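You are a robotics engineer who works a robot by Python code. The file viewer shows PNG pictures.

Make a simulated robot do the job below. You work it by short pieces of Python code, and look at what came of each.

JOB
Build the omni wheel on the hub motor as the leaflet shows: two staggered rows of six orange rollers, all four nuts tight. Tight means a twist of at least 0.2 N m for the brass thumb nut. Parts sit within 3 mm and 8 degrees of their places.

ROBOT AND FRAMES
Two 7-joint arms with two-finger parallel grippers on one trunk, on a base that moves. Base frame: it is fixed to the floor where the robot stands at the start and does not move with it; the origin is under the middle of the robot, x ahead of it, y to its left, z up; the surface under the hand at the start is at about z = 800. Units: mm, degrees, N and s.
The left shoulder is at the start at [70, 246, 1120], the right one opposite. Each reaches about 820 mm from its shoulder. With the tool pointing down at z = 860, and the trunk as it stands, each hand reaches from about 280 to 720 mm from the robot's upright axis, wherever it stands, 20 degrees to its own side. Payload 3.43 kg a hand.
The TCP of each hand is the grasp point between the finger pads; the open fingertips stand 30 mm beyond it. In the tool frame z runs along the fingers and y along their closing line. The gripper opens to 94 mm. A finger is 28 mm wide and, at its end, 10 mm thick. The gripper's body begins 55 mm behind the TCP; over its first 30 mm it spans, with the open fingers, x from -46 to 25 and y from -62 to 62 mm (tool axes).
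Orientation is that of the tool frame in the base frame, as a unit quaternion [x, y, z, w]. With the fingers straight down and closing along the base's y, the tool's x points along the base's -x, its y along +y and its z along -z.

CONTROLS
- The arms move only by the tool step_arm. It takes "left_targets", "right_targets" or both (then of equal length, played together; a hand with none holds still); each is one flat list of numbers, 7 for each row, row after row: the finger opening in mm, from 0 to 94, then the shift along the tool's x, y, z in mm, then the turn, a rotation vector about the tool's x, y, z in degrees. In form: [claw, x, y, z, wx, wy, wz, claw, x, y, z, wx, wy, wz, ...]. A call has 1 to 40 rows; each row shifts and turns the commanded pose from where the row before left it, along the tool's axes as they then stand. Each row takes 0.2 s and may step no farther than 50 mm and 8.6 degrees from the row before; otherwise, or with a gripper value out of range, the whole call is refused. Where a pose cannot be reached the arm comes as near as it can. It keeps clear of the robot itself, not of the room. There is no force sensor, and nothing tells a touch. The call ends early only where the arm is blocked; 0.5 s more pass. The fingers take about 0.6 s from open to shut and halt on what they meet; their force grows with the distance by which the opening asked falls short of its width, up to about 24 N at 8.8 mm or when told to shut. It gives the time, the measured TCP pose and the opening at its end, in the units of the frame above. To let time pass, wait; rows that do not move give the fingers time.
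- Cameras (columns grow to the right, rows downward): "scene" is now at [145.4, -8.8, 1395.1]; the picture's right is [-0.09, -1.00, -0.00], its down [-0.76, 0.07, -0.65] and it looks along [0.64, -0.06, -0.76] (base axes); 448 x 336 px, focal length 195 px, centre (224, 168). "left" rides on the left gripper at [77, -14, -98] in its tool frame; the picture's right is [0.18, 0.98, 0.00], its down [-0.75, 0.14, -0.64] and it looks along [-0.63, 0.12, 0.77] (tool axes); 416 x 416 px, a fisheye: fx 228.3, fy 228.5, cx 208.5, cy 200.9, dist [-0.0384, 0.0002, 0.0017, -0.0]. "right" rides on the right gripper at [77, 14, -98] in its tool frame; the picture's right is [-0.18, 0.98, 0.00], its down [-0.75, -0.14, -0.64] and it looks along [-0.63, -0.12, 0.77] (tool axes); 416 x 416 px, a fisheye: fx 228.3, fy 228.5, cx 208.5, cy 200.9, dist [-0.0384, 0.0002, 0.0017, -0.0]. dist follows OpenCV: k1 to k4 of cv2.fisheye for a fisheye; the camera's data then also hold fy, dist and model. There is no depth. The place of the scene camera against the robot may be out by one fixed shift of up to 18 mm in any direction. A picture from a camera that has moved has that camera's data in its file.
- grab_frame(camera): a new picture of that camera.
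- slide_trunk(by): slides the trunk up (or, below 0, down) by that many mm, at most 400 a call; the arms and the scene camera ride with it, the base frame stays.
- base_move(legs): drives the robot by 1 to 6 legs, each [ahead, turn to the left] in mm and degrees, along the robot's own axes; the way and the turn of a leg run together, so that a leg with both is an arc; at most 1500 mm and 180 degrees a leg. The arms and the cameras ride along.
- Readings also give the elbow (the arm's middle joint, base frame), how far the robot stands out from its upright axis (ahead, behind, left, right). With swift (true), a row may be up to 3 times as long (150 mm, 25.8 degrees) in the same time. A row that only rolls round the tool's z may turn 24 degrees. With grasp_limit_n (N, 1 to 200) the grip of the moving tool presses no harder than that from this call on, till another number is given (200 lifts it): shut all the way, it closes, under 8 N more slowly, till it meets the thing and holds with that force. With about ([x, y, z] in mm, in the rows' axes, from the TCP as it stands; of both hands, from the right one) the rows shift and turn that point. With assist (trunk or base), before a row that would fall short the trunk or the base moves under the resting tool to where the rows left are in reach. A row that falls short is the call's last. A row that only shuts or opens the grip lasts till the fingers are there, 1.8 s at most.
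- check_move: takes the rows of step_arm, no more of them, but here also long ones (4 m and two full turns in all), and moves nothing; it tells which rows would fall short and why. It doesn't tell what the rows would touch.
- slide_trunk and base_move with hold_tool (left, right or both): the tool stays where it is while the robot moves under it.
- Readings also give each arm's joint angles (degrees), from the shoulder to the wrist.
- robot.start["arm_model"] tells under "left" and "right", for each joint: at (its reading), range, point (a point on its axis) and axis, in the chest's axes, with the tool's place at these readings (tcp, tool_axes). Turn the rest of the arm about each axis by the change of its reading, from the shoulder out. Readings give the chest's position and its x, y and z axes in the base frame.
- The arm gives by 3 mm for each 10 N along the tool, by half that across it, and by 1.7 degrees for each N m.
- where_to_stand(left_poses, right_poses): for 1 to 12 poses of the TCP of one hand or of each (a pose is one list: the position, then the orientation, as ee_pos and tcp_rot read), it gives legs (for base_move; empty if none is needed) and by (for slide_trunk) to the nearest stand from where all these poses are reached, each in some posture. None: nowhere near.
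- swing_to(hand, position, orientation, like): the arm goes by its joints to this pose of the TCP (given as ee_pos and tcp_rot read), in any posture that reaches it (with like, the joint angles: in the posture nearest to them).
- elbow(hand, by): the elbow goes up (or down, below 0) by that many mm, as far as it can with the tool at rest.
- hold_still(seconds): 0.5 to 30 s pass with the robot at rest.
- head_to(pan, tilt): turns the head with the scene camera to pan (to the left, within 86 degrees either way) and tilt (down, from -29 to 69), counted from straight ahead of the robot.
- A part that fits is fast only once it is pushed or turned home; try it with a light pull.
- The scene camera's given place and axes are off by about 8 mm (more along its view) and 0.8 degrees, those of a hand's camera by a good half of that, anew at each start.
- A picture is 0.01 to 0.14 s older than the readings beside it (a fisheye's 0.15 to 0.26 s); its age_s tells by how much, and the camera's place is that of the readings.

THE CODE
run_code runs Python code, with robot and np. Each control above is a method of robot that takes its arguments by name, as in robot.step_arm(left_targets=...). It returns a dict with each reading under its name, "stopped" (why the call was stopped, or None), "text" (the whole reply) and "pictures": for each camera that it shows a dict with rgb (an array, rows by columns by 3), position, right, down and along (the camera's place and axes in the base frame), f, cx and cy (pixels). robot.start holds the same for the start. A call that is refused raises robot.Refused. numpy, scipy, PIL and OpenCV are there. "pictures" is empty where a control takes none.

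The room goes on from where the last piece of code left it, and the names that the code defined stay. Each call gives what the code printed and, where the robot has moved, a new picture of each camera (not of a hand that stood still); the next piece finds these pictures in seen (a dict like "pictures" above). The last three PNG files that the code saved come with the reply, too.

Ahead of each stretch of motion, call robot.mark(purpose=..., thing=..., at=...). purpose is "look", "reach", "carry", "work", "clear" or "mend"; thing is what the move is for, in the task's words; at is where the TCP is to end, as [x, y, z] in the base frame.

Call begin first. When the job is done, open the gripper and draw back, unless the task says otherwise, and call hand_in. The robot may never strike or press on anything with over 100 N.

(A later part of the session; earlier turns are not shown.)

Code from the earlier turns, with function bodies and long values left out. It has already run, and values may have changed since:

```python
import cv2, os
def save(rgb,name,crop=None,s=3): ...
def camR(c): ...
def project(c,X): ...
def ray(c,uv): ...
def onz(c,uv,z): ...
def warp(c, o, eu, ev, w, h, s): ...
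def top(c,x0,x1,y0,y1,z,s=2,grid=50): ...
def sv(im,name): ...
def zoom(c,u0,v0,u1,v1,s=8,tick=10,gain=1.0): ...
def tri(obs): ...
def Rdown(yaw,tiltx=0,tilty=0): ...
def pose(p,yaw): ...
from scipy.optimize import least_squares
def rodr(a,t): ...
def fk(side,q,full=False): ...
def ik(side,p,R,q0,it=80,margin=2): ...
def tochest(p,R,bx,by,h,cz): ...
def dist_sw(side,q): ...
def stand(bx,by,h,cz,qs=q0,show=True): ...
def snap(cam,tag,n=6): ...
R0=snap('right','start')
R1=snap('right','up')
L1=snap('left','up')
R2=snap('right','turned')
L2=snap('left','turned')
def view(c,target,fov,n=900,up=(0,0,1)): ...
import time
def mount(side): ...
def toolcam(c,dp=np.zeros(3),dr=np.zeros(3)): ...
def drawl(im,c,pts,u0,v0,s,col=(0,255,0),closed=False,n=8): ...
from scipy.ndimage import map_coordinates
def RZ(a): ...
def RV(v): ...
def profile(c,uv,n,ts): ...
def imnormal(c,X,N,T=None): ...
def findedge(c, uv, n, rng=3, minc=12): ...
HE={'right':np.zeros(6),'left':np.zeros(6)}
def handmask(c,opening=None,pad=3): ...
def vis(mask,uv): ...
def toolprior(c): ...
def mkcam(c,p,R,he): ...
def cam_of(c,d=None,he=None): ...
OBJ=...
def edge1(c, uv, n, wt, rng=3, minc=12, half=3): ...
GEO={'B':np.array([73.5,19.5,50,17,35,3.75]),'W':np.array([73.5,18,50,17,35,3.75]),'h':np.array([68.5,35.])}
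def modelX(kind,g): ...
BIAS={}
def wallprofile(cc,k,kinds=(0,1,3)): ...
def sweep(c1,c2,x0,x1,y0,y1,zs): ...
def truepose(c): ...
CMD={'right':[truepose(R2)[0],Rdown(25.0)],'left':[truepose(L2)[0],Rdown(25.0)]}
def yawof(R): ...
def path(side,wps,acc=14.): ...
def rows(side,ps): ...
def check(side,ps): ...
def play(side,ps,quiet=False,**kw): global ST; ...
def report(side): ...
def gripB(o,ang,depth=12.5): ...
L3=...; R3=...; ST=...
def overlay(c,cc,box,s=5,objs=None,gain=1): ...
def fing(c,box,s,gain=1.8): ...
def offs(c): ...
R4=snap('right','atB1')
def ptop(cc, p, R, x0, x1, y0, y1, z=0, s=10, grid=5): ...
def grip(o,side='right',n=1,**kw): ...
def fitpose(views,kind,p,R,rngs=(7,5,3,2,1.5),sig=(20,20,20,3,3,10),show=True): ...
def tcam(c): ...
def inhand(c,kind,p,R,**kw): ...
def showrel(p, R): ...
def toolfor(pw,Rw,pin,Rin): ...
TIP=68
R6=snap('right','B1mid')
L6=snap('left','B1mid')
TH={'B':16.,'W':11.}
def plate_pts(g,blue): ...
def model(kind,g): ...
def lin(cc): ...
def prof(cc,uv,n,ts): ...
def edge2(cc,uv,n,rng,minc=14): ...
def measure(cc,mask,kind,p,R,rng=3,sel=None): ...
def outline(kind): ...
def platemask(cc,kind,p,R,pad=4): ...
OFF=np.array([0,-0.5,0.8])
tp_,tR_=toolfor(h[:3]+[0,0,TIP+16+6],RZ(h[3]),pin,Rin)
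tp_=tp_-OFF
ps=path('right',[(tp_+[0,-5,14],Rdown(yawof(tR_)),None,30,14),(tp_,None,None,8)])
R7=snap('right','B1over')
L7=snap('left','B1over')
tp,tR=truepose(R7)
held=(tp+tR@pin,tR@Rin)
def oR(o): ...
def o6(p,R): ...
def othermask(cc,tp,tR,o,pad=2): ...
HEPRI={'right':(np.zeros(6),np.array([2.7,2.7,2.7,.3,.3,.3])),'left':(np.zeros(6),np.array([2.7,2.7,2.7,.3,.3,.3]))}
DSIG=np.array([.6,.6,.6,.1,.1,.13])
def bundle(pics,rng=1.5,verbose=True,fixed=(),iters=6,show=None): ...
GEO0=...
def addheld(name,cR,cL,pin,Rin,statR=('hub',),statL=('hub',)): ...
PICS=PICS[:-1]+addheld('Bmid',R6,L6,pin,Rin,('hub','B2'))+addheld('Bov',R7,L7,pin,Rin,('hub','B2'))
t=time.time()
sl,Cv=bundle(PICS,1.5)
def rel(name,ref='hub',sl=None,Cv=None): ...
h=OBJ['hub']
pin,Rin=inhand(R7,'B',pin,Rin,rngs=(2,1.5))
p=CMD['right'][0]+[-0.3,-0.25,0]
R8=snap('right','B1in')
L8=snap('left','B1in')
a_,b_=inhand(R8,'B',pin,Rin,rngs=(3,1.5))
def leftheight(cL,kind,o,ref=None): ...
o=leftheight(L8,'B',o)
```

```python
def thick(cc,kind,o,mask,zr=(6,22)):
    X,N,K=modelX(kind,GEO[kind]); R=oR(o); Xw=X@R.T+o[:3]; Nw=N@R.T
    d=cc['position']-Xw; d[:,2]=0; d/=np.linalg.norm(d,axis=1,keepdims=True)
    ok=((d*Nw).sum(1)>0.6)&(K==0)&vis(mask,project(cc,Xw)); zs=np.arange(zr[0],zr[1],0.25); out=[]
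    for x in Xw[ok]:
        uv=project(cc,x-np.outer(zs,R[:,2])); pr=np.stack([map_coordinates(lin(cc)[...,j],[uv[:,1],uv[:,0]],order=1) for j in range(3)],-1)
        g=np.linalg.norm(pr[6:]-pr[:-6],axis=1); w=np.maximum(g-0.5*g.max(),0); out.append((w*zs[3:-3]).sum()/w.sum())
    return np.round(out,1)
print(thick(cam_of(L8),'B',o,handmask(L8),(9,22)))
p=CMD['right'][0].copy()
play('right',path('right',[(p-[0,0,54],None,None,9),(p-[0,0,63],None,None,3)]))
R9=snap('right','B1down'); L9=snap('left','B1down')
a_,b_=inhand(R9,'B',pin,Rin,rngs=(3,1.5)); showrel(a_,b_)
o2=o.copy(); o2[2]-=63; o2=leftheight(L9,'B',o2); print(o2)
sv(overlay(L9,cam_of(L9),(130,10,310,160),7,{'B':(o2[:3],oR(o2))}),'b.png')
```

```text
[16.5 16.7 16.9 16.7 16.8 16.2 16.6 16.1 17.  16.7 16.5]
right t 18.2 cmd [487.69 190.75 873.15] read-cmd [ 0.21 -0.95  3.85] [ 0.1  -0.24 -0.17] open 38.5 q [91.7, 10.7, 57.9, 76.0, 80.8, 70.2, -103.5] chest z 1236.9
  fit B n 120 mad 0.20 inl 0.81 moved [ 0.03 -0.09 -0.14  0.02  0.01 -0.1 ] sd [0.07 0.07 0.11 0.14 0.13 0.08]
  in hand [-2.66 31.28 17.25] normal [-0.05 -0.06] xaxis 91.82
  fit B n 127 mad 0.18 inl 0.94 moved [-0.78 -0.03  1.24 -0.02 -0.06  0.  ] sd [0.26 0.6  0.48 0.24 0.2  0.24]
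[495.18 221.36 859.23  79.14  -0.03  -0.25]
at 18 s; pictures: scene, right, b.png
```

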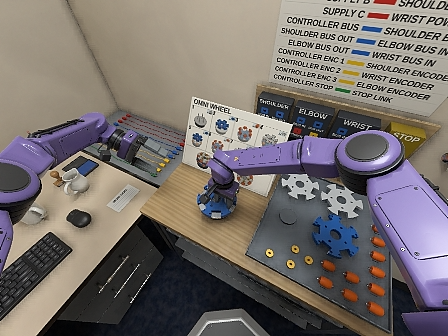

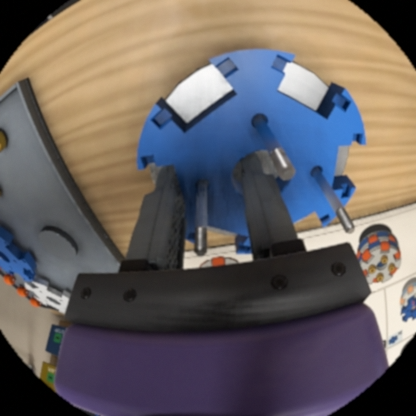

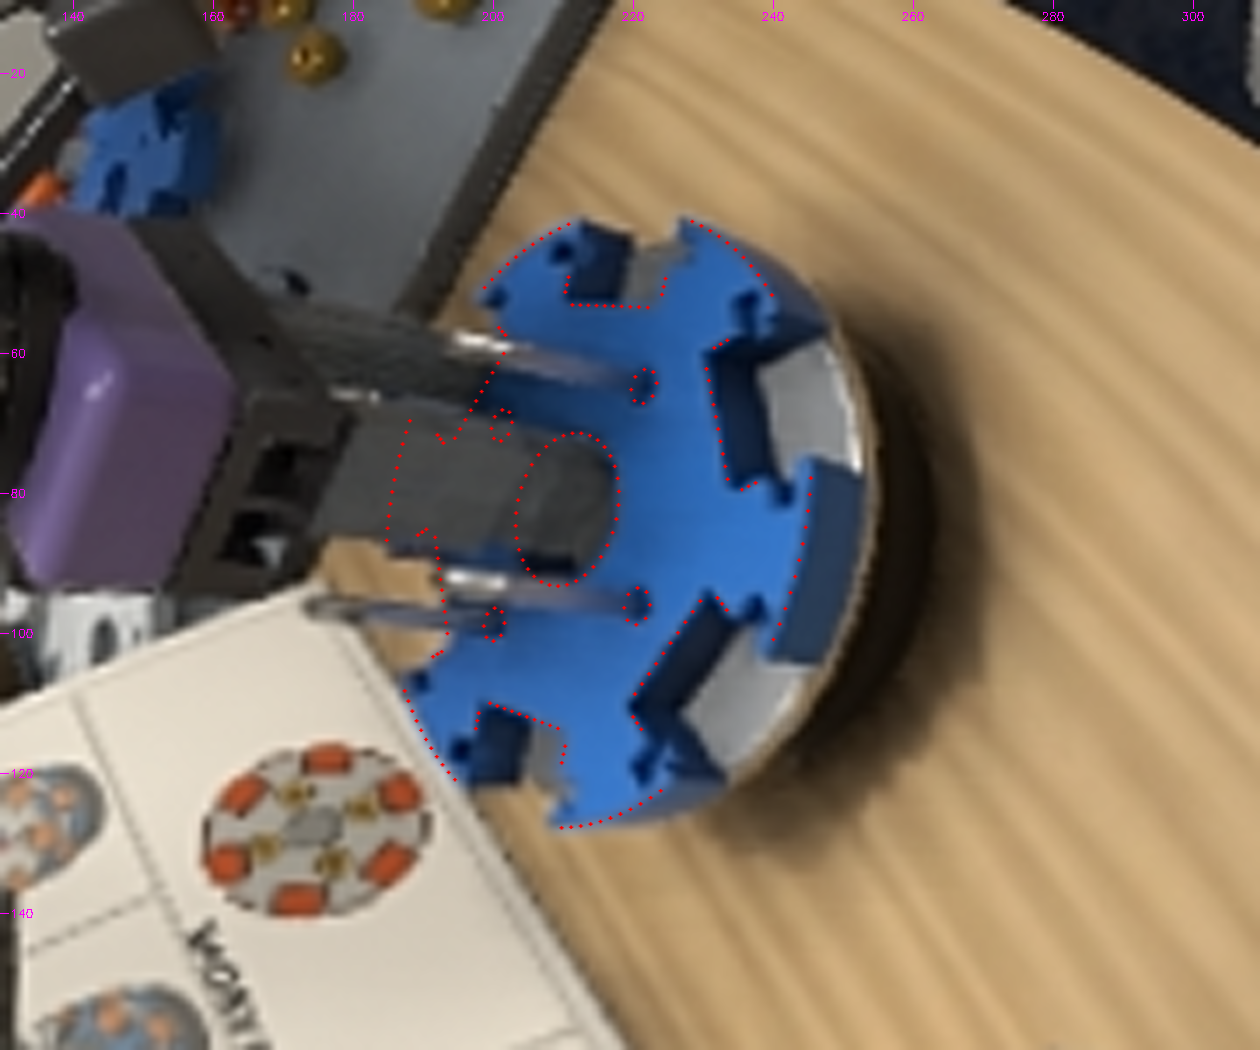

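```python
TH['B']=17.
from scipy.spatial import ConvexHull
def rollerX(g,ns=9,na=48):
    Rm,Re,hl=g; t=np.linspace(-1,1,ns); r=Rm-(Rm-Re)*t**2; A=np.linspace(0,2*np.pi,na,endpoint=False)
    return np.stack([np.outer(t*hl,np.ones(na)),np.outer(r,np.cos(A)),np.outer(r,np.sin(A))],-1).reshape(-1,3)
def hullsamples(uv,step=1.5):
    hp=uv[ConvexHull(uv).vertices]; hp=np.vstack([hp,hp[:1]]); d=np.diff(hp,axis=0); ln=np.linalg.norm(d,axis=1); s=np.r_[0,np.cumsum(ln)]
    q=np.arange(step/2,s[-1],step); i=np.searchsorted(s,q)-1; t=d[i]/ln[i,None]
    return hp[i]+t*(q-s[i])[:,None],np.stack([t[:,1],-t[:,0]],1)
def orange_edge(cc,uv,n,rng):
    ts=np.arange(-rng-2.5,rng+2.51,0.25); pr=prof(cc,uv,n,ts); pg=pr**(1/2.2)*255
    o=(pg[...,0]-pg[...,1])/(pg[...,0]+25); g=o[:,:-8]-o[:,8:]; tg=ts[4:-4]
    i=np.argmax(g*np.exp(-0.5*(tg/(1.5*rng))**2),1); t0=tg[i]; ok0=g[np.arange(len(i)),i]>0.1
    W=2.25 if cc['cam']=='right' else 1.75; ts=np.arange(-W,W+.01,0.25)
    for it in range(3):
        pr=prof(cc,uv+t0[:,None]*n,n,ts); s=pr[...,0]-0.5*(pr[...,1]+pr[...,2])
        # the chroma falls to the rim with the shading: judge by a point just inside
        a=s[:,:3].mean(1); b=s[:,-2:].mean(1); f=np.clip((s-b[:,None])/np.maximum(a-b,1e-4)[:,None],0,1)
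        t0=t0+np.clip((f.mean(1)-0.5)*len(ts)*0.25,-1,1)
    return t0,ok0&(np.abs(t0)<rng+.5)&(a-b>0.02)
def rR(o): return RZ(o[3]) if len(o)<5 else RZ(o[3])@RV([0,o[4],0])
def rmeas(cc,mk,o,g,rng):
    X=rollerX(g)@rR(o).T+o[:3]; uv,n=hullsamples(project(cc,X)); ok=vis(mk,uv); uv,n=uv[ok],n[ok]
    if len(uv)<8: return None
    t,ok=orange_edge(cc,uv,n,rng); return (uv+t[:,None]*n)[ok],n[ok]
def rres(cc,o,g,m): return (project(cc,rollerX(g)@rR(o).T+o[:3])@m[1].T).max(0)-(m[0]*m[1]).sum(1)
def rob(e,sc): return np.sign(e)*np.sqrt(2*sc**2*np.log1p(e**2/(2*sc**2)))
RG=np.array([13,10.5,16.])
ROL=[np.array([x,y,826,83.]) for x,y in [(408,-188),(356,-181),(397,-254),(346,-247),(388,-320),(337,-313),(439,-327),(490,-334),(541,-341),(593,-348),(645,-356),(696,-363)]]
def fitrollers(pics,idx,rng,freeg=True):
    global RG
    obs=[]
    for c in pics:
        cc=cam_of(c); mk=handmask(c)|c.get('xmask',0)
        for j,i in enumerate(idx):
            v=cc['position']-ROL[i][:3]
            if v[2]/np.linalg.norm(v)<0.55: continue
            m=rmeas(cc,mk,ROL[i],RG,rng)
            if m is not None and len(m[0])>15: obs.append((cc,j,m))
    n=len(idx); x0=np.r_[np.concatenate([ROL[i] for i in idx]),RG,0]
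    def res(x,raw=False):
        e=np.concatenate([rres(cc,x[4*j:4*j+4],x[4*n:4*n+3],m)+x[-1] for cc,j,m in obs])
        if raw: return e
        return np.r_[rob(e,0.4)/0.6,(x[2:4*n:4]-x[2:4*n:4].mean())/0.1,(x-x0)[:-4]/20,(x-x0)[-4:-1]/(5 if freeg else .01),x[-1]/1]
    s=least_squares(res,x0,max_nfev=8); x=s.x
    for j,i in enumerate(idx): ROL[i]=x[4*j:4*j+4].copy()
    RG=x[4*n:4*n+3].copy(); print('mad',1.48*np.median(np.abs(res(x,True))),'RG',RG,'bias',x[-1],len(obs))
t=time.time()
for rng in (3,2,1.5): fitrollers([R0,R1,R2,R3,L1],range(12),rng)
print(np.array(ROL),time.time()-t)
def drawrol(im,cc,o,box,s,col=(0,255,0),g=None):
    uv,_=hullsamples(project(cc,rollerX(RG if g is None else g)@rR(o).T+o[:3]),2)
    for u in (uv-box[:2]+.5)*s: cv2.circle(im,tuple(np.round(u*16).astype(int)),16,col,-1,cv2.LINE_AA,4)
    drawl(im,cc,[o[:3]-rR(o)[:,0]*24,o[:3]+rR(o)[:,0]*24],box[0],box[1],s,(0,255,255))
box=(0,0,130,130); im=zoom(R3,*box,8); [drawrol(im,cam_of(R3),o,box,8) for o in ROL]; sv(im,'a.png')
box=(130,100,250,180); im=zoom(R0,*box,10); [drawrol(im,cam_of(R0),o,box,10) for o in ROL]; sv(im,'b.png')
sv(zoom(R9,170,90,370,270,6,10,1.3),'c.png')
```

```text
mad 0.2583059458291442 RG [13.32  9.41 16.53] bias -0.6895861536224159 42
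mad 0.2521394283051484 RG [13.44 10.   16.72] bias -0.7732952376582639 43
mad 0.2594827982594966 RG [13.49 10.19 16.72] bias -0.7933205475006848 43
[[ 409.7  -187.89  819.67   81.12]
 [ 358.27 -181.23  819.66   82.24]
 [ 400.39 -255.23  819.65   82.04]
 [ 348.78 -247.69  819.65   82.39]
 [ 390.73 -321.5   819.65   79.73]
 [ 339.07 -313.59  819.65   80.89]
 [ 442.33 -328.67  819.65   80.72]
 [ 494.02 -336.01  819.63   81.14]
 [ 545.05 -343.45  819.64   79.69]
 [ 596.91 -351.32  819.65   80.51]
 [ 648.37 -358.5   819.66   81.67]
 [ 699.93 -366.19  819.65   81.2 ]] 27.601840496063232
at 18 s; pictures: a.png, b.png, c.png
```

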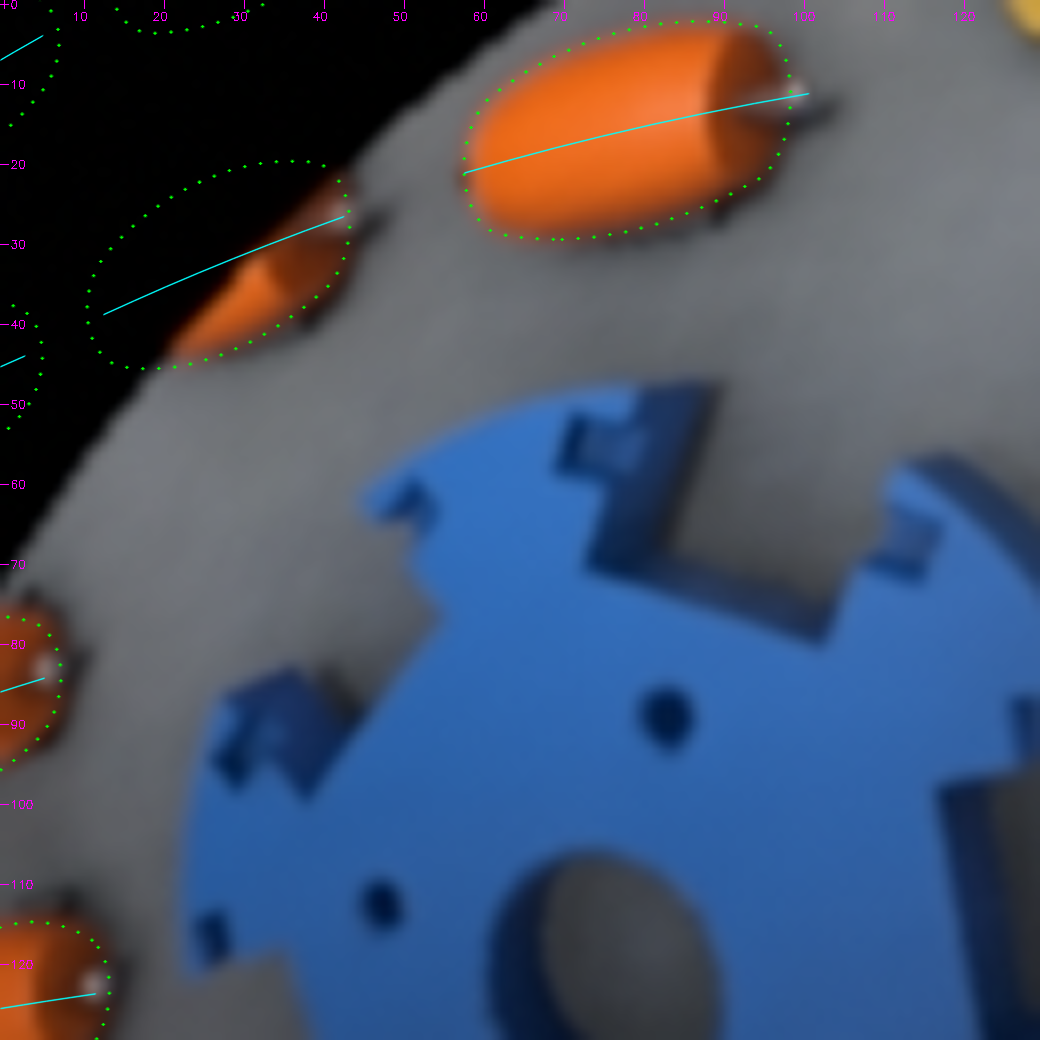

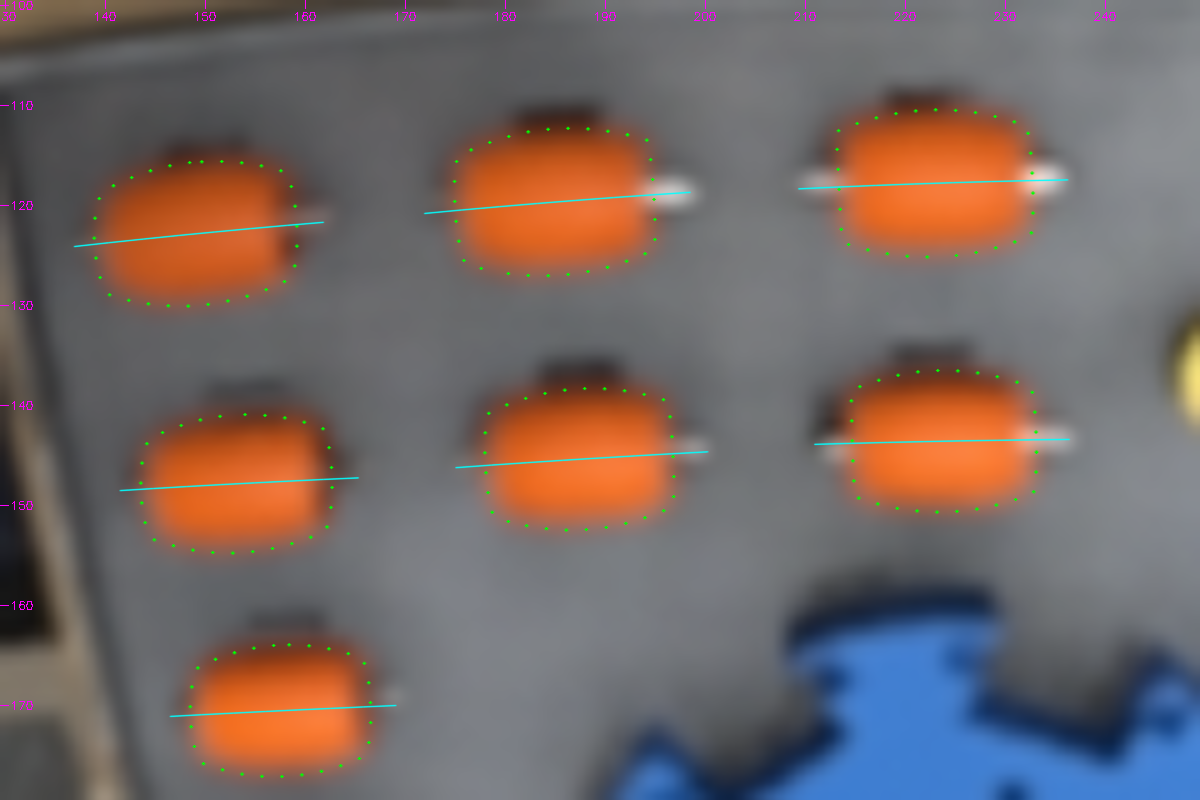

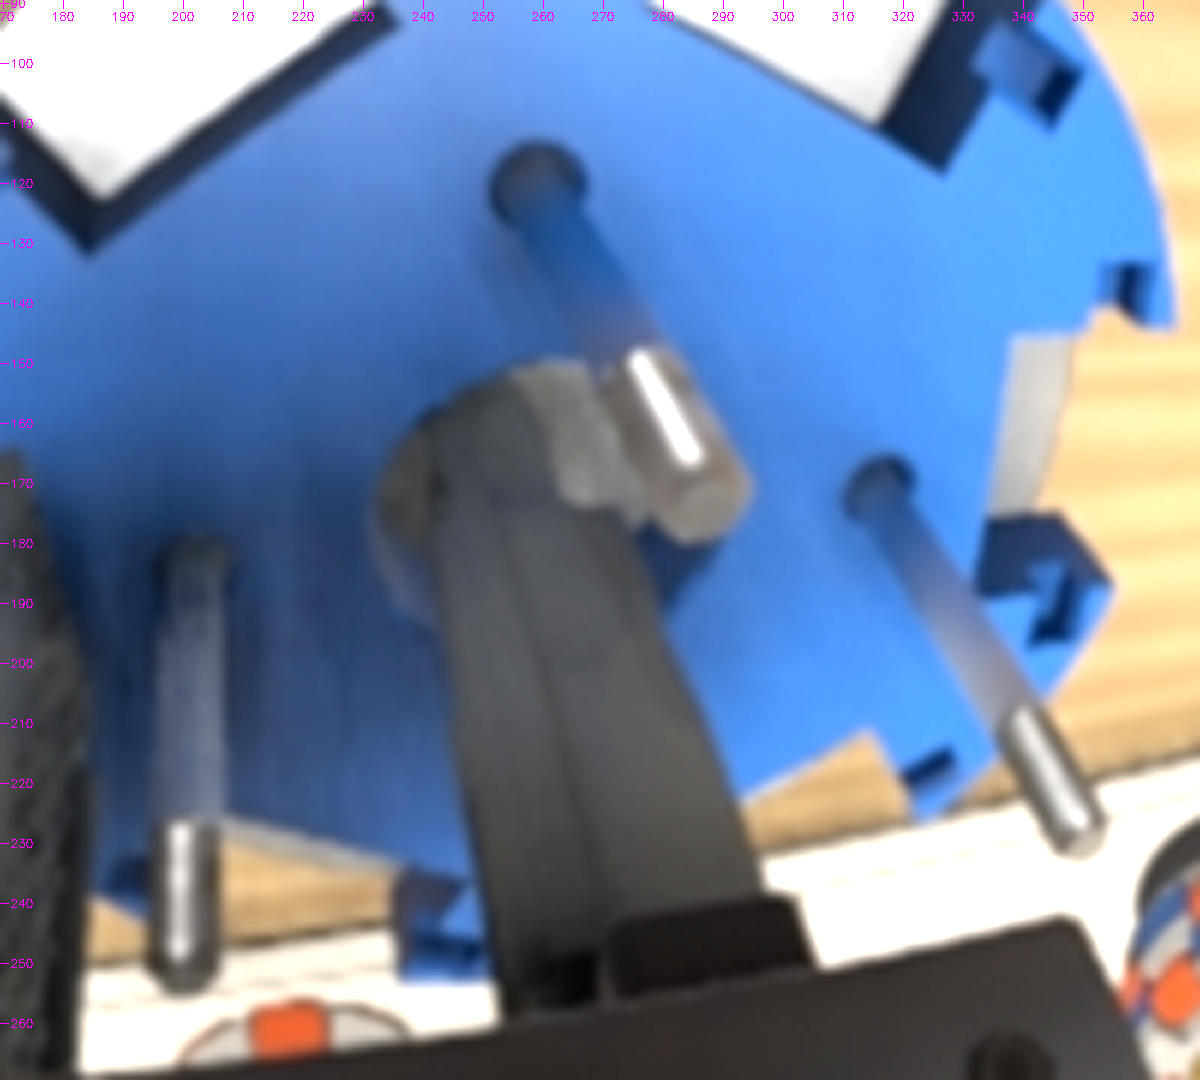

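```python
OFF=np.array([0,-0.3,1.5])
p=CMD['right'][0].copy(); o=ROL[0]; YT=81.7-90
hov=np.r_[o[:2],878]-OFF
robot.mark(purpose='clear',thing='first blue plate',at=[p[0],p[1],955])
grip(48,quiet=True)
ps=path('right',[(p+[0,0,20],None,None,14),(np.r_[p[:2],962],None,None,35,14),(np.r_[hov[:2]+(p-hov)[:2]*0.2,945],Rdown(YT),43,48,70),(hov,None,None,35)]); print(check('right',ps))
k=next(i for i,q in enumerate(ps) if q[0][2]>950)
print(k,[np.round(q[0]).tolist() for q in ps])
robot.mark(purpose='reach',thing='orange roller 1',at=hov.tolist())
play('right',ps)
R10=snap('right','rol0'); L10=snap('left','B1placed')
box=(120,40,300,220); im=zoom(R10,*box,6); [drawrol(im,cam_of(R10),o,box,6) for o in ROL[:4]]; sv(im,'a.png')
sv(overlay(L10,cam_of(L10),(130,10,310,160),7,{'B':(o2[:3],oR(o2))}),'b.png')
```

```text
(15, 'every row is in reach')
3 [[488.0, 191.0, 882.0], [488.0, 191.0, 896.0], [488.0, 191.0, 919.0], [488.0, 190.0, 953.0], [480.0, 156.0, 960.0], [471.0, 110.0, 957.0], [462.0, 64.0, 955.0], [452.0, 18.0, 952.0], [443.0, -28.0, 950.0], [433.0, -73.0, 945.0], [426.0, -110.0, 935.0], [420.0, -139.0, 919.0], [414.0, -164.0, 898.0], [411.0, -181.0, 883.0], [410.0, -188.0, 876.0]]
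right t 22.4 cmd [ 409.7  -187.59  876.5 ] read-cmd [-0.8  -0.11  0.4 ] [-0.11  0.12 -0.08] open 43.6 q [124.8, 102.2, 20.7, 134.9, 34.4, 84.9, -129.2] chest z 1240.2
at 22 s; pictures: scene, right, a.png, b.png
```

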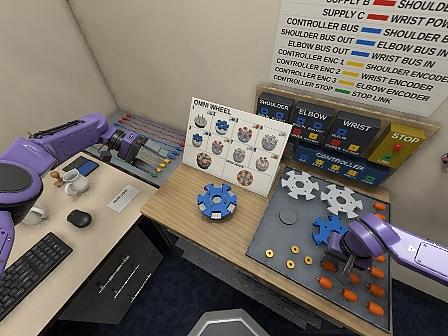

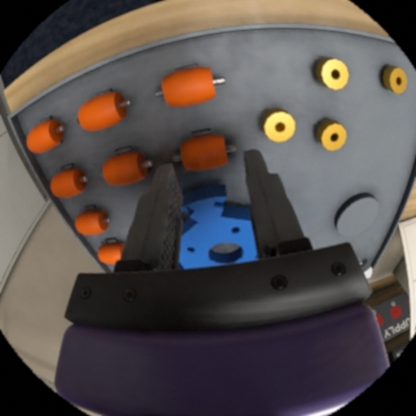

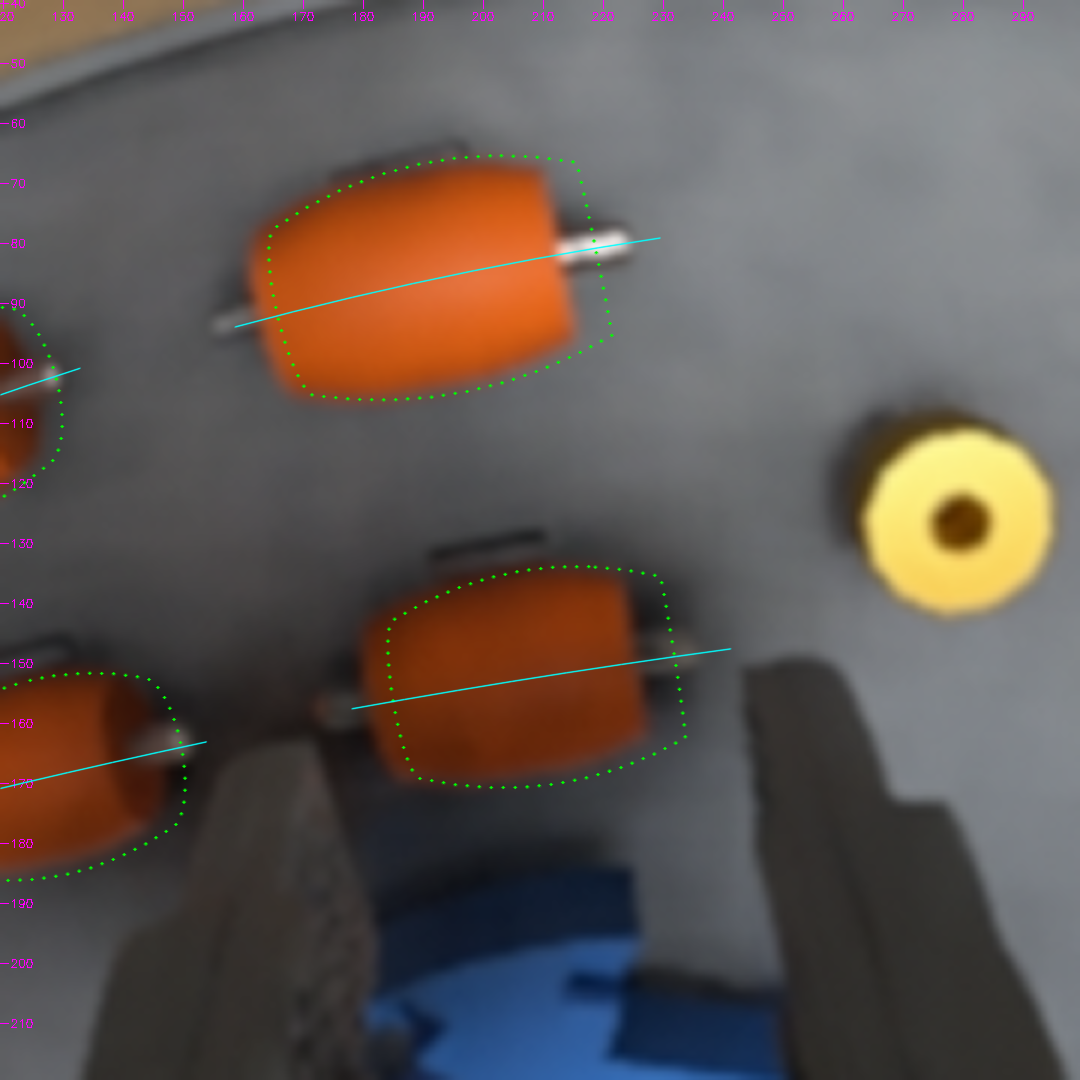

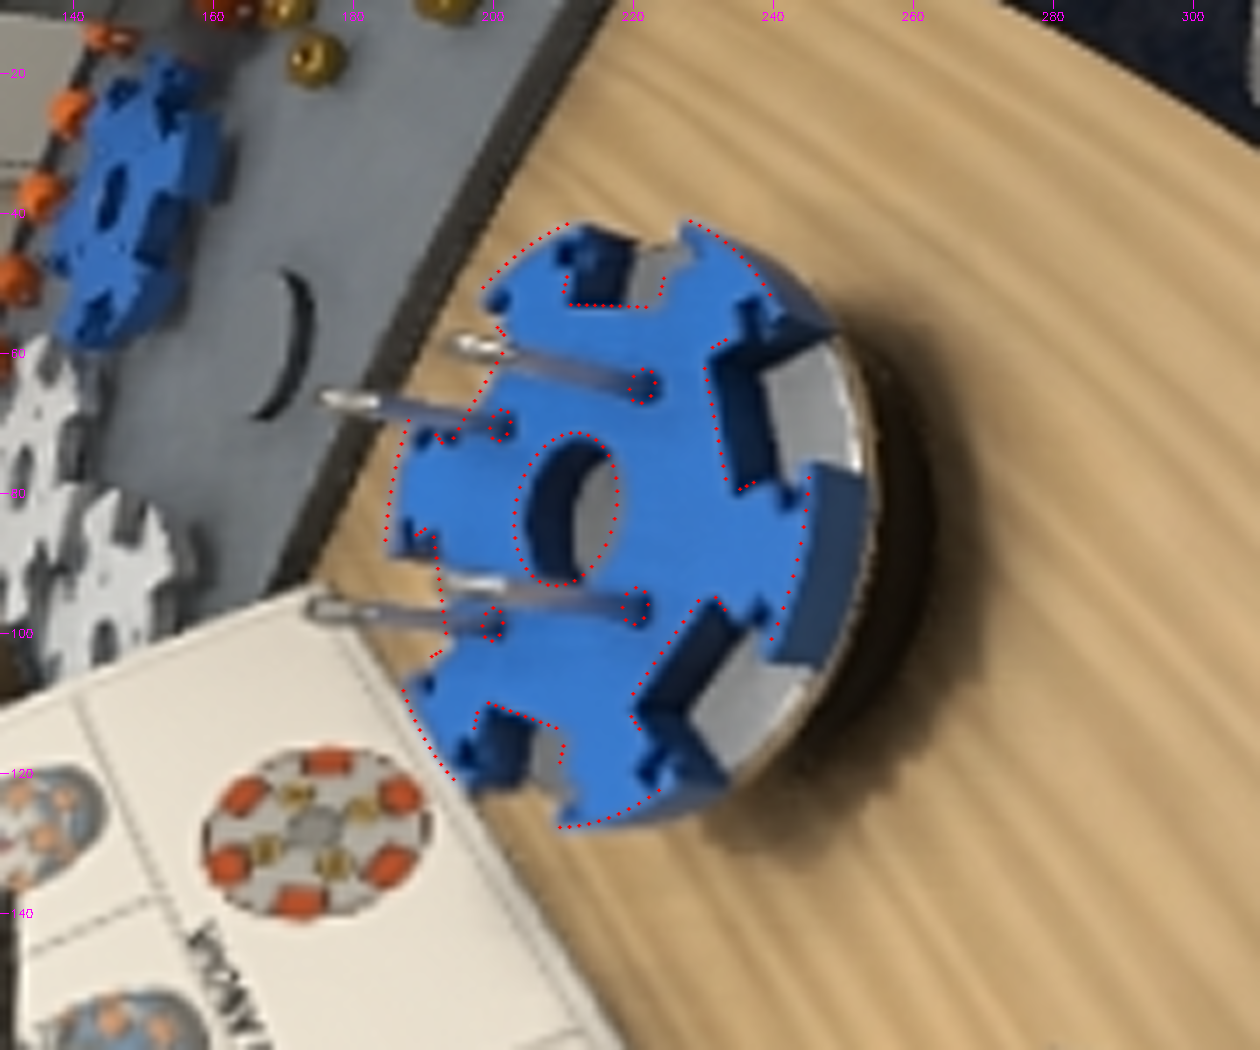

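```python
_snap=snap
R10b=_snap('right','rol0'); print(R10['position'],R10b['position'],R10b['age_s'])
box=(120,40,300,220); im=zoom(R10b,*box,6); [drawrol(im,cam_of(R10b),o,box,6) for o in ROL[:4]]; sv(im,'a.png')
```

```text
[ 335.  -162.1  974.3] [ 335.  -162.1  974.3] 0.213
at 22 s; pictures: a.png
```

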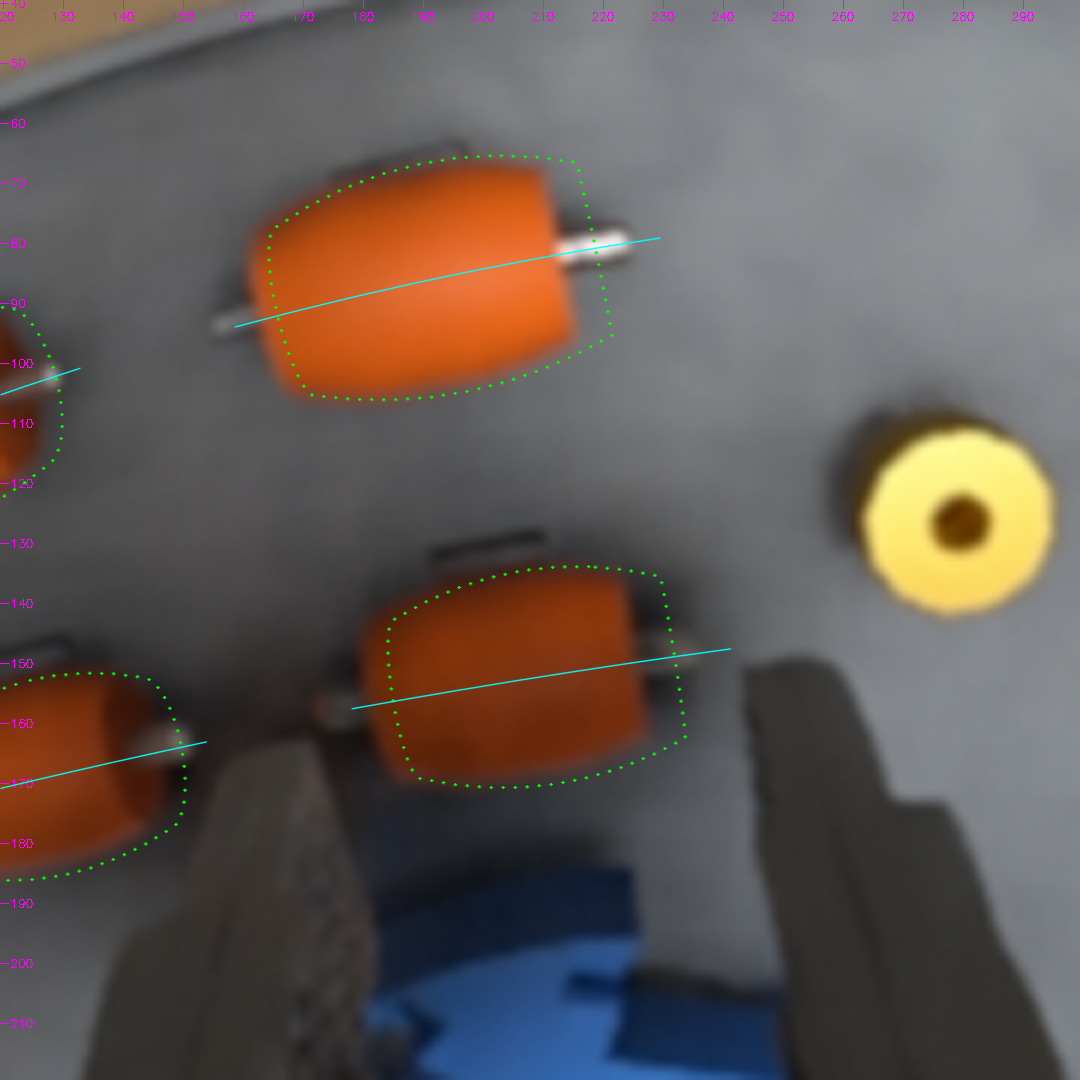

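```python
ST=robot.hold_still(seconds=0.5); report('right')
R10b=_snap('right','rol0'); print(R10['position'],R10b['position'],R10b['age_s'])
box=(120,40,300,280); im=overlay(R10b,cam_of(R10b),box,5,{'B':OBJ['B2']}); [drawrol(im,cam_of(R10b),o,box,5) for o in ROL[:4]]; sv(im,'a.png')
```

```text
right t 22.9 cmd [ 409.7  -187.59  876.5 ] read-cmd [-1.   -0.41  0.2 ] [-0.22  0.13 -0.08] open 43.6 q [124.8, 102.2, 20.7, 134.9, 34.3, 85.0, -129.1] chest z 1240.2
[ 335.  -162.1  974.3] [ 334.9 -162.2  974.1] 0.191
at 23 s; pictures: scene, a.png
```

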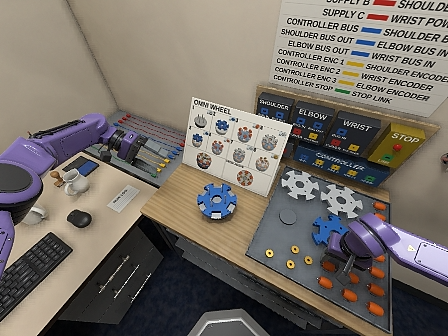

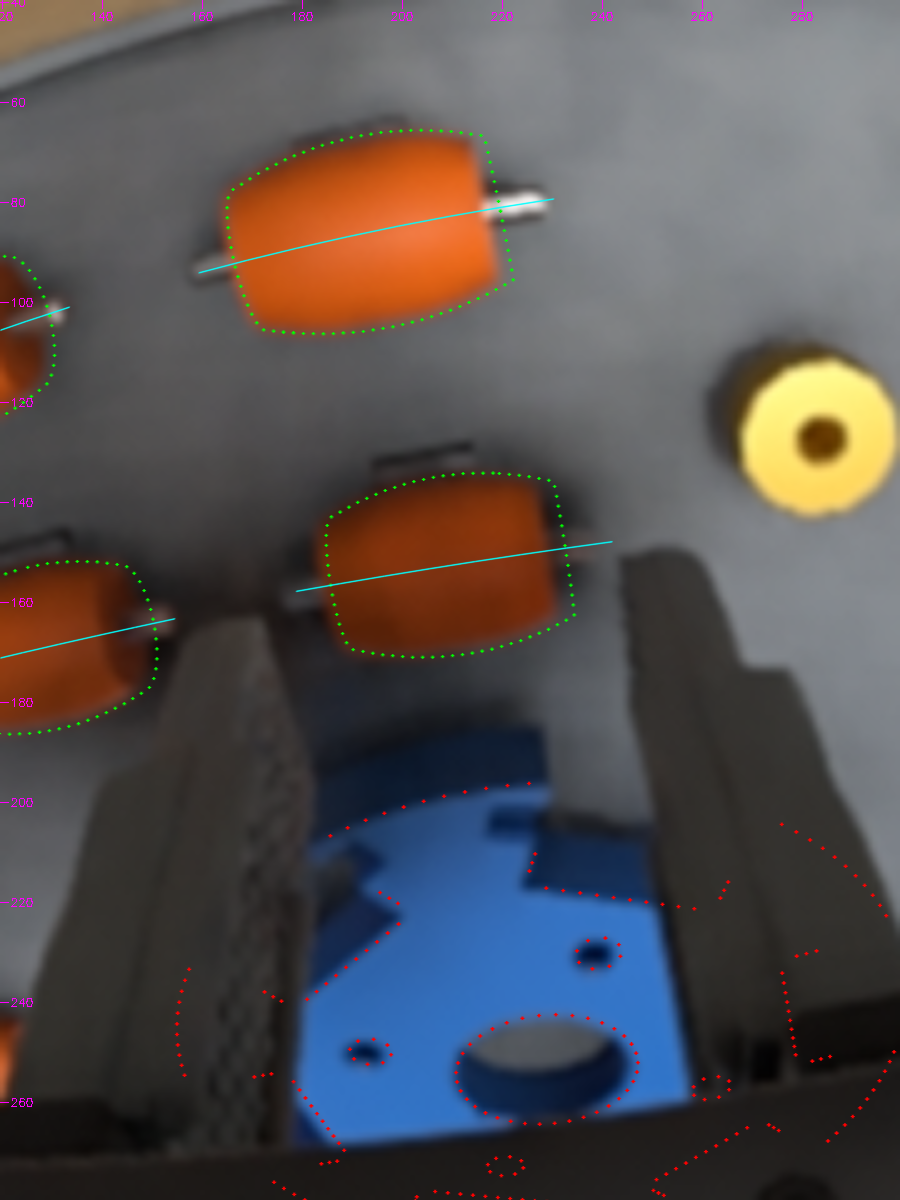

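```python
def settle():
    global ST
    ST=robot.hold_still(seconds=0.5)
for c in (R1,L1,R2,L2,R3,L3,R4,R6,R7): c['dsig']=DSIG*[2,2,2,1.3,1.3,1.5]
GEO['r']=np.array([13,10,16.,-0.3]); GEO0['r']=(np.array([13,10,16.,-0.3]),np.array([1,1,1,.5]))
for i,o in enumerate(ROL): OBJ['r%d'%i]=o.copy()
ZPRI={}
def bundle(pics,rng=1.5,verbose=True,fixed=(),iters=5,show=None,nstat=8):
    obs=[]
    for i,(c,names) in enumerate(pics):
        cc=cam_of(c); mk=handmask(c); c.setdefault('d',np.zeros(6))
        for k in names:
            m_=mk|c.get('masks',{}).get(k,c.get('xmask',0)); o=OBJ[k]
            m=rmeas(cc,m_,o,GEO['r'][:3],rng) if k[0]=='r' else measure(cc,m_,k[0],o[:3],oR(o),rng)
            if m is not None and len(m[0])>8: obs.append((i,k,m))
    V={}
    for i,k,m in obs:
        c=pics[i][0]; V['d',i]=c['d'].copy(); V['he',c['cam']]=HE[c['cam']].copy(); V['o',k]=OBJ[k].copy(); V['g',k[0]]=GEO[k[0]].copy()
    sl={}; n=0
    for key in V:
        if key[0] in fixed or key in fixed: continue
        sl[key]=slice(n,n+len(V[key])); n+=len(V[key])
    def e_of(i,k,m):
        c=pics[i][0]; o=V['o',k]; cc=cam_of(c,V['d',i],V['he',c['cam']]); g=V['g',k[0]]
        if k[0]=='r': return rres(cc,o,g[:3],m)+g[3]
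        return ((project(cc,modelX(k[0],g)[0][m[0]]@oR(o).T+o[:3])-m[1])*m[2]).sum(1)
    sc=max(0.3,rng/5)
    for it in range(iters):
        H=np.zeros((n,n)); b=np.zeros(n); stats=[]
        for i,k,m in obs:
            e=e_of(i,k,m); keys=[q for q in (('d',i),('he',pics[i][0]['cam']),('o',k),('g',k[0])) if q in sl]; J=[]; ix=[]
            for q in keys:
                for j in range(len(V[q])):
                    V[q][j]+=1e-3; J.append((e_of(i,k,m)-e)/1e-3); V[q][j]-=1e-3; ix.append(sl[q].start+j)
            J=np.array(J).T; w=1/(1+e**2/(2*sc**2))/(1.4 if k[0]=='r' else 0.7)**2
            H[np.ix_(ix,ix)]+=J.T@(J*w[:,None]); b[ix]+=J.T@(w*e); stats.append((pics[i][0]['cam'][0]+pics[i][0]['tag'],k,len(e),round(float(np.median(np.abs(e))*1.48),2)))
        for q,s in sl.items():
            if q[0]=='d': mu,sg=pics[q[1]][0].get('dmu',0),pics[q[1]][0].get('dsig',DSIG)
            elif q[0]=='he': mu,sg=HEPRI[q[1]]
            elif q[0]=='g': mu,sg=GEO0[q[1]]
            else: mu,sg=OBJ[q[1]],np.full(len(V[q]),20.)
            H[s,s]+=np.diag(1/sg**2); b[s]+=(V[q]-mu)/sg**2
        tray=[q for q in sl if q[0]=='o' and q[1][0]=='r' and q[1][1:].isdigit()]
        for q1,q2 in zip(tray,tray[1:]):
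            a1,a2=sl[q1].start+2,sl[q2].start+2; e=V[q1][2]-V[q2][2]; w=400
            H[a1,a1]+=w;H[a2,a2]+=w;H[a1,a2]-=w;H[a2,a1]-=w;b[a1]+=w*e;b[a2]-=w*e
        dx=-np.linalg.solve(H,b)
        for q,s in sl.items(): V[q]+=dx[s]
    Cv=np.linalg.inv(H); sd=np.sqrt(np.diag(Cv))
    for q,s in sl.items():
        if q[0]=='he': HE[q[1]]=V[q]
        if q[0]=='o': OBJ[q[1]]=V[q]
        if q[0]=='g': GEO[q[1]]=V[q]
        if q[0]=='d': pics[q[1]][0]['d']=V[q]
        if verbose and (show is None or q[0] in show): print(q if q[0]!='d' else pics[q[1]][0]['cam']+' '+pics[q[1]][0]['tag'],V[q],'+-',sd[s])
    if verbose: print(stats[-nstat:])
    return sl,Cv
RS=['r%d'%i for i in range(12)]
for j,(c,nm) in enumerate(PICS):
    if c is R0 or c is R1 or c is R2: PICS[j]=(c,list(nm)+RS)
    if c is R3: PICS[j]=(c,list(nm)+['r0'])
L10b=snap('left','B1placed'); OBJ['Bh1']=np.r_[o2[:2],858.5,o2[3]]
PICS+=[(R10b,['B2','r0','r1','r2','r3','r4','r5']),(L10b,['Bh1','B2'])]
t=time.time(); bundle(PICS,3.5,False,iters=3); bundle(PICS,1.5,nstat=10); print(time.time()-t,offs(R10b))
RG=GEO['r'][:3]
box=(120,40,300,280); im=overlay(R10b,cam_of(R10b),box,5,{'B':OBJ['B2']}); [drawrol(im,cam_of(R10b),OBJ[k],box,5) for k in RS[:4]]; sv(im,'a.png')
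```

```text
right start [ 0.02 -0.29 -0.07 -0.08 -0.03 -0.09] +- [0.42 0.45 0.47 0.06 0.07 0.07]
('he', 'right') [ 0.69 -0.6   3.12 -0.33  0.42  0.12] +- [1.33 0.89 0.93 0.07 0.07 0.11]
('o', 'B1') [537.96 -45.63 831.75  98.8 ] +- [1.33 0.79 0.87 0.12]
('g', 'B') [74.52 17.26 49.96 18.41 36.02  4.07] +- [0.09 0.04 0.07 0.06 0.04 0.06]
('o', 'B2') [ 515.2  -204.17  831.63  149.75] +- [1.36 0.83 0.9  0.12]
('o', 'W1') [692.81 -68.23 826.82 132.76] +- [1.39 0.88 0.93 0.15]
('g', 'W') [74.48 17.14 50.01 18.29 36.    4.1 ] +- [0.13 0.09 0.12 0.12 0.05 0.3 ]
('o', 'W2') [ 670.67 -226.96  826.7     3.76] +- [1.44 0.93 0.96 0.15]
('o', 'hub') [493.64 221.08 841.9   79.29] +- [1.35 0.77 0.79 0.17]
('g', 'h') [70.47 35.99] +- [0.12 0.05]
('o', 'r0') [ 408.19 -188.78  819.28   81.78] +- [1.36 0.84 1.01 1.05]
('g', 'r') [13.44 10.55 16.47 -0.76] +- [0.14 0.16 0.14 0.08]
('o', 'r1') [ 356.74 -181.4   819.28   81.81] +- [1.35 0.86 1.01 0.89]
('o', 'r2') [ 398.72 -255.24  819.28   83.28] +- [1.39 0.92 1.01 1.56]
('o', 'r3') [ 347.26 -247.65  819.28   82.25] +- [1.38 0.92 1.01 1.14]
('o', 'r4') [ 389.49 -321.05  819.28   80.71] +- [1.43 1.03 1.01 1.66]
('o', 'r5') [ 337.86 -313.19  819.28   81.97] +- [1.42 1.03 1.01 1.44]
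('o', 'r6') [ 441.19 -328.86  819.28   80.59] +- [1.52 1.11 1.01 3.95]
('o', 'r7') [ 492.88 -336.48  819.28   80.69] +- [1.57 1.16 1.01 4.36]
('o', 'r8') [ 544.4  -344.16  819.28   80.95] +- [1.63 1.2  1.01 4.7 ]
('o', 'r9') [ 596.28 -351.74  819.28   82.99] +- [1.71 1.25 1.01 5.14]
('o', 'r10') [ 647.74 -358.88  819.28   82.55] +- [1.83 1.32 1.01 5.98]
('o', 'r11') [ 699.44 -366.74  819.28   84.17] +- [1.96 1.45 1.02 6.66]
right up [ 0.07  0.24 -0.42 -0.07  0.   -0.06] +- [0.63 0.73 0.72 0.08 0.09 0.07]
right turned [-0.12  0.3   0.54  0.05  0.01 -0.07] +- [0.74 0.85 0.7  0.09 0.09 0.08]
left start [0.02 0.   0.2  0.02 0.04 0.01] +- [0.43 0.5  0.49 0.07 0.07 0.07]
('he', 'left') [-2.81  4.17 -1.04  0.04  0.04  0.09] +- [1.41 0.88 0.91 0.08 0.08 0.1 ]
left up [-0.2   0.03  0.12  0.03  0.02  0.01] +- [0.6  0.66 0.57 0.08 0.09 0.08]
left turned [-0.25  0.78  0.33  0.03  0.03 -0.13] +- [0.68 0.78 0.82 0.09 0.1  0.09]
right overB1 [ 0.11  0.79 -0.44  0.11 -0.03 -0.11] +- [0.44 0.47 0.45 0.07 0.08 0.07]
left parked [ 0.07 -0.19  0.06 -0.06 -0.06  0.07] +- [0.63 0.83 0.79 0.09 0.11 0.1 ]
right atB1 [ 0.01 -0.45 -0.24  0.    0.11 -0.05] +- [0.44 0.47 0.46 0.08 0.09 0.08]
right B1mid [ 0.25 -1.18 -0.54 -0.05  0.03  0.31] +- [0.51 0.56 0.44 0.07 0.1  0.07]
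('o', 'Bmid') [519.31  96.64 950.15  79.49   0.03  -0.04] +- [1.33 0.86 0.83 0.14 0.16 0.16]
left B1mid [ 0.18 -0.19  0.5  -0.07 -0.02  0.04] +- [0.46 0.52 0.5  0.08 0.08 0.09]
right B1over [-0.51 -0.51  1.92  0.18  0.01  0.03] +- [0.61 0.59 0.53 0.07 0.11 0.08]
('o', 'Bov') [493.84 221.56 934.52  79.22   0.12  -0.01] +- [1.35 0.81 0.81 0.14 0.16 0.16]
left B1over [-0.02  0.02 -0.61  0.05  0.    0.01] +- [0.46 0.52 0.5  0.08 0.09 0.11]
right rol0 [-0.05  0.48 -0.29 -0.01  0.01  0.06] +- [0.41 0.4  0.42 0.09 0.09 0.09]
left B1placed [-0.01  0.04 -0.06 -0.    0.02  0.  ] +- [0.57 0.59 0.55 0.06 0.09 0.08]
('o', 'Bh1') [493.82 221.76 858.26  79.12] +- [1.41 1.16 1.12 0.3 ]
[('lB1over', 'hub', 52, 0.34), ('rrol0', 'B2', 56, 0.27), ('rrol0', 'r0', 98, 0.2), ('rrol0', 'r1', 109, 0.16), ('rrol0', 'r2', 58, 0.24), ('rrol0', 'r3', 93, 0.16), ('rrol0', 'r4', 71, 0.21), ('rrol0', 'r5', 73, 0.19), ('lB1placed', 'Bh1', 182, 0.19), ('lB1placed', 'B2', 163, 0.17)]
12.436661005020142 (array([-1.  ,  0.28, -0.44]), array([-0.23,  0.16,  0.03]))
at 23 s; pictures: a.png
```

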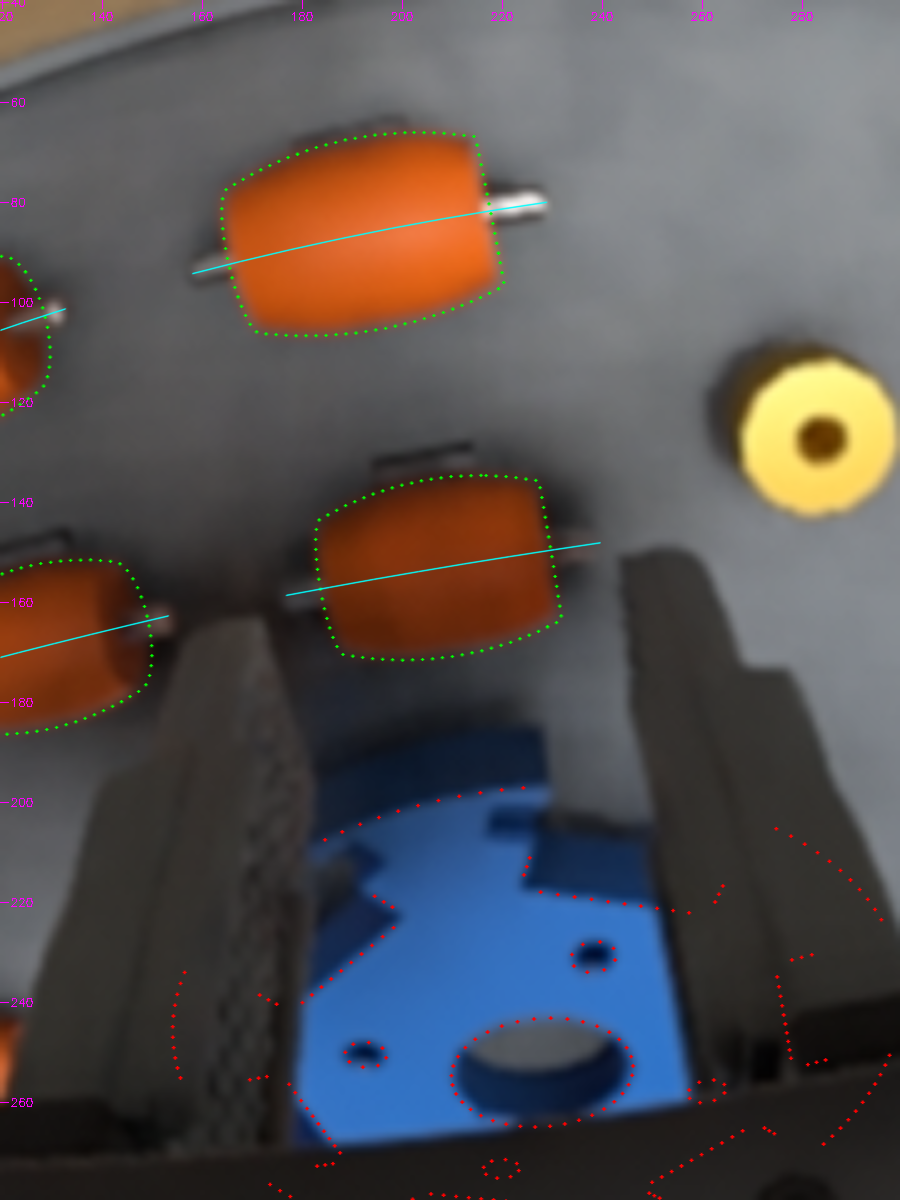

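```python
HEPRI['right']=(np.array([1.9,0,0,0,0,0]),np.array([.5,2.7,2.7,.3,.3,.3]))
bundle(PICS,1.5,True,iters=3,show=('he',),nstat=1)
tp,tR=truepose(R10b); o=OBJ['r0']; d=o[:3]+[0,0,33]-tp; print(o,d)
g=CMD['right'][0]+d
robot.mark(purpose='reach',thing='orange roller 1',at=g.tolist())
play('right',path('right',[(g+[0,0,10],None,None,10,4),(g,None,None,5)]),quiet=True)
grip(18)
settle(); R11=snap('right','holdr0')
def rinhand(c,o=None,rngs=(5,3,1.5,1.5),sig=(5,5,5,3,3),show=True):
    cc=tcam(c); mk=handmask(c,opening=c['open']+8,pad=0); g=GEO['r']; o0=np.array([0,0,33,90,0.]) if o is None else np.array(o,float); o=o0.copy()
    for rng in rngs:
        uv,n=hullsamples(project(cc,rollerX(g[:3])@rR(o).T+o[:3]),1.0); ok=vis(handmask(c,pad=0),uv); uv,n=uv[ok],n[ok]
        t,ok=orange_edge(cc,uv,n,rng); m=((uv+t[:,None]*n)[ok],n[ok])
        s=least_squares(lambda x:np.r_[rob(rres(cc,x,g[:3],m)+g[3],max(.3,rng/5))/1.0,(x-o0)/sig],o); o=s.x
    e=rres(cc,o,g[:3],m)+g[3]
    if show: print('  roller in hand',o,'n',len(e),'mad %.2f'%(1.48*np.median(np.abs(e))),'sd',np.sqrt(np.diag(np.linalg.inv(s.jac.T@s.jac))))
    return o,m
ro,m=rinhand(R11)
box=(140,110,290,230); im=zoom(R11,*box,8,10,1.8); drawrol(im,tcam(R11),ro,box,8)
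for u in (m[0]-box[:2]+.5)*8: cv2.circle(im,tuple(u.astype(int)),2,(255,255,255),-1)
sv(im,'a.png')
```

```text
('he', 'right') [ 1.81 -0.66  3.03 -0.34  0.41  0.13] +- [0.48 0.89 0.92 0.07 0.07 0.11]
('he', 'left') [-1.87  4.18 -1.18  0.03  0.04  0.1 ] +- [0.95 0.88 0.89 0.08 0.08 0.1 ]
[('lB1placed', 'B2', 161, 0.16)]
[ 407.13 -188.79  819.38   81.76] [ -1.6   -1.37 -23.69]
right t 24.7 cmd [ 408.1  -188.95  852.81] read-cmd [-1.3  -0.25  0.39] [-0.33  0.14 -0.08] open 31.1 q [127.8, 97.7, 12.8, 132.2, 35.6, 77.6, -123.7] chest z 1240.2
  roller in hand [ 1.32  1.15 31.33 90.21  0.02] n 87 mad 0.23 sd [0.47 0.52 0.76 1.66 2.59]
at 25 s; pictures: scene, right, a.png
```

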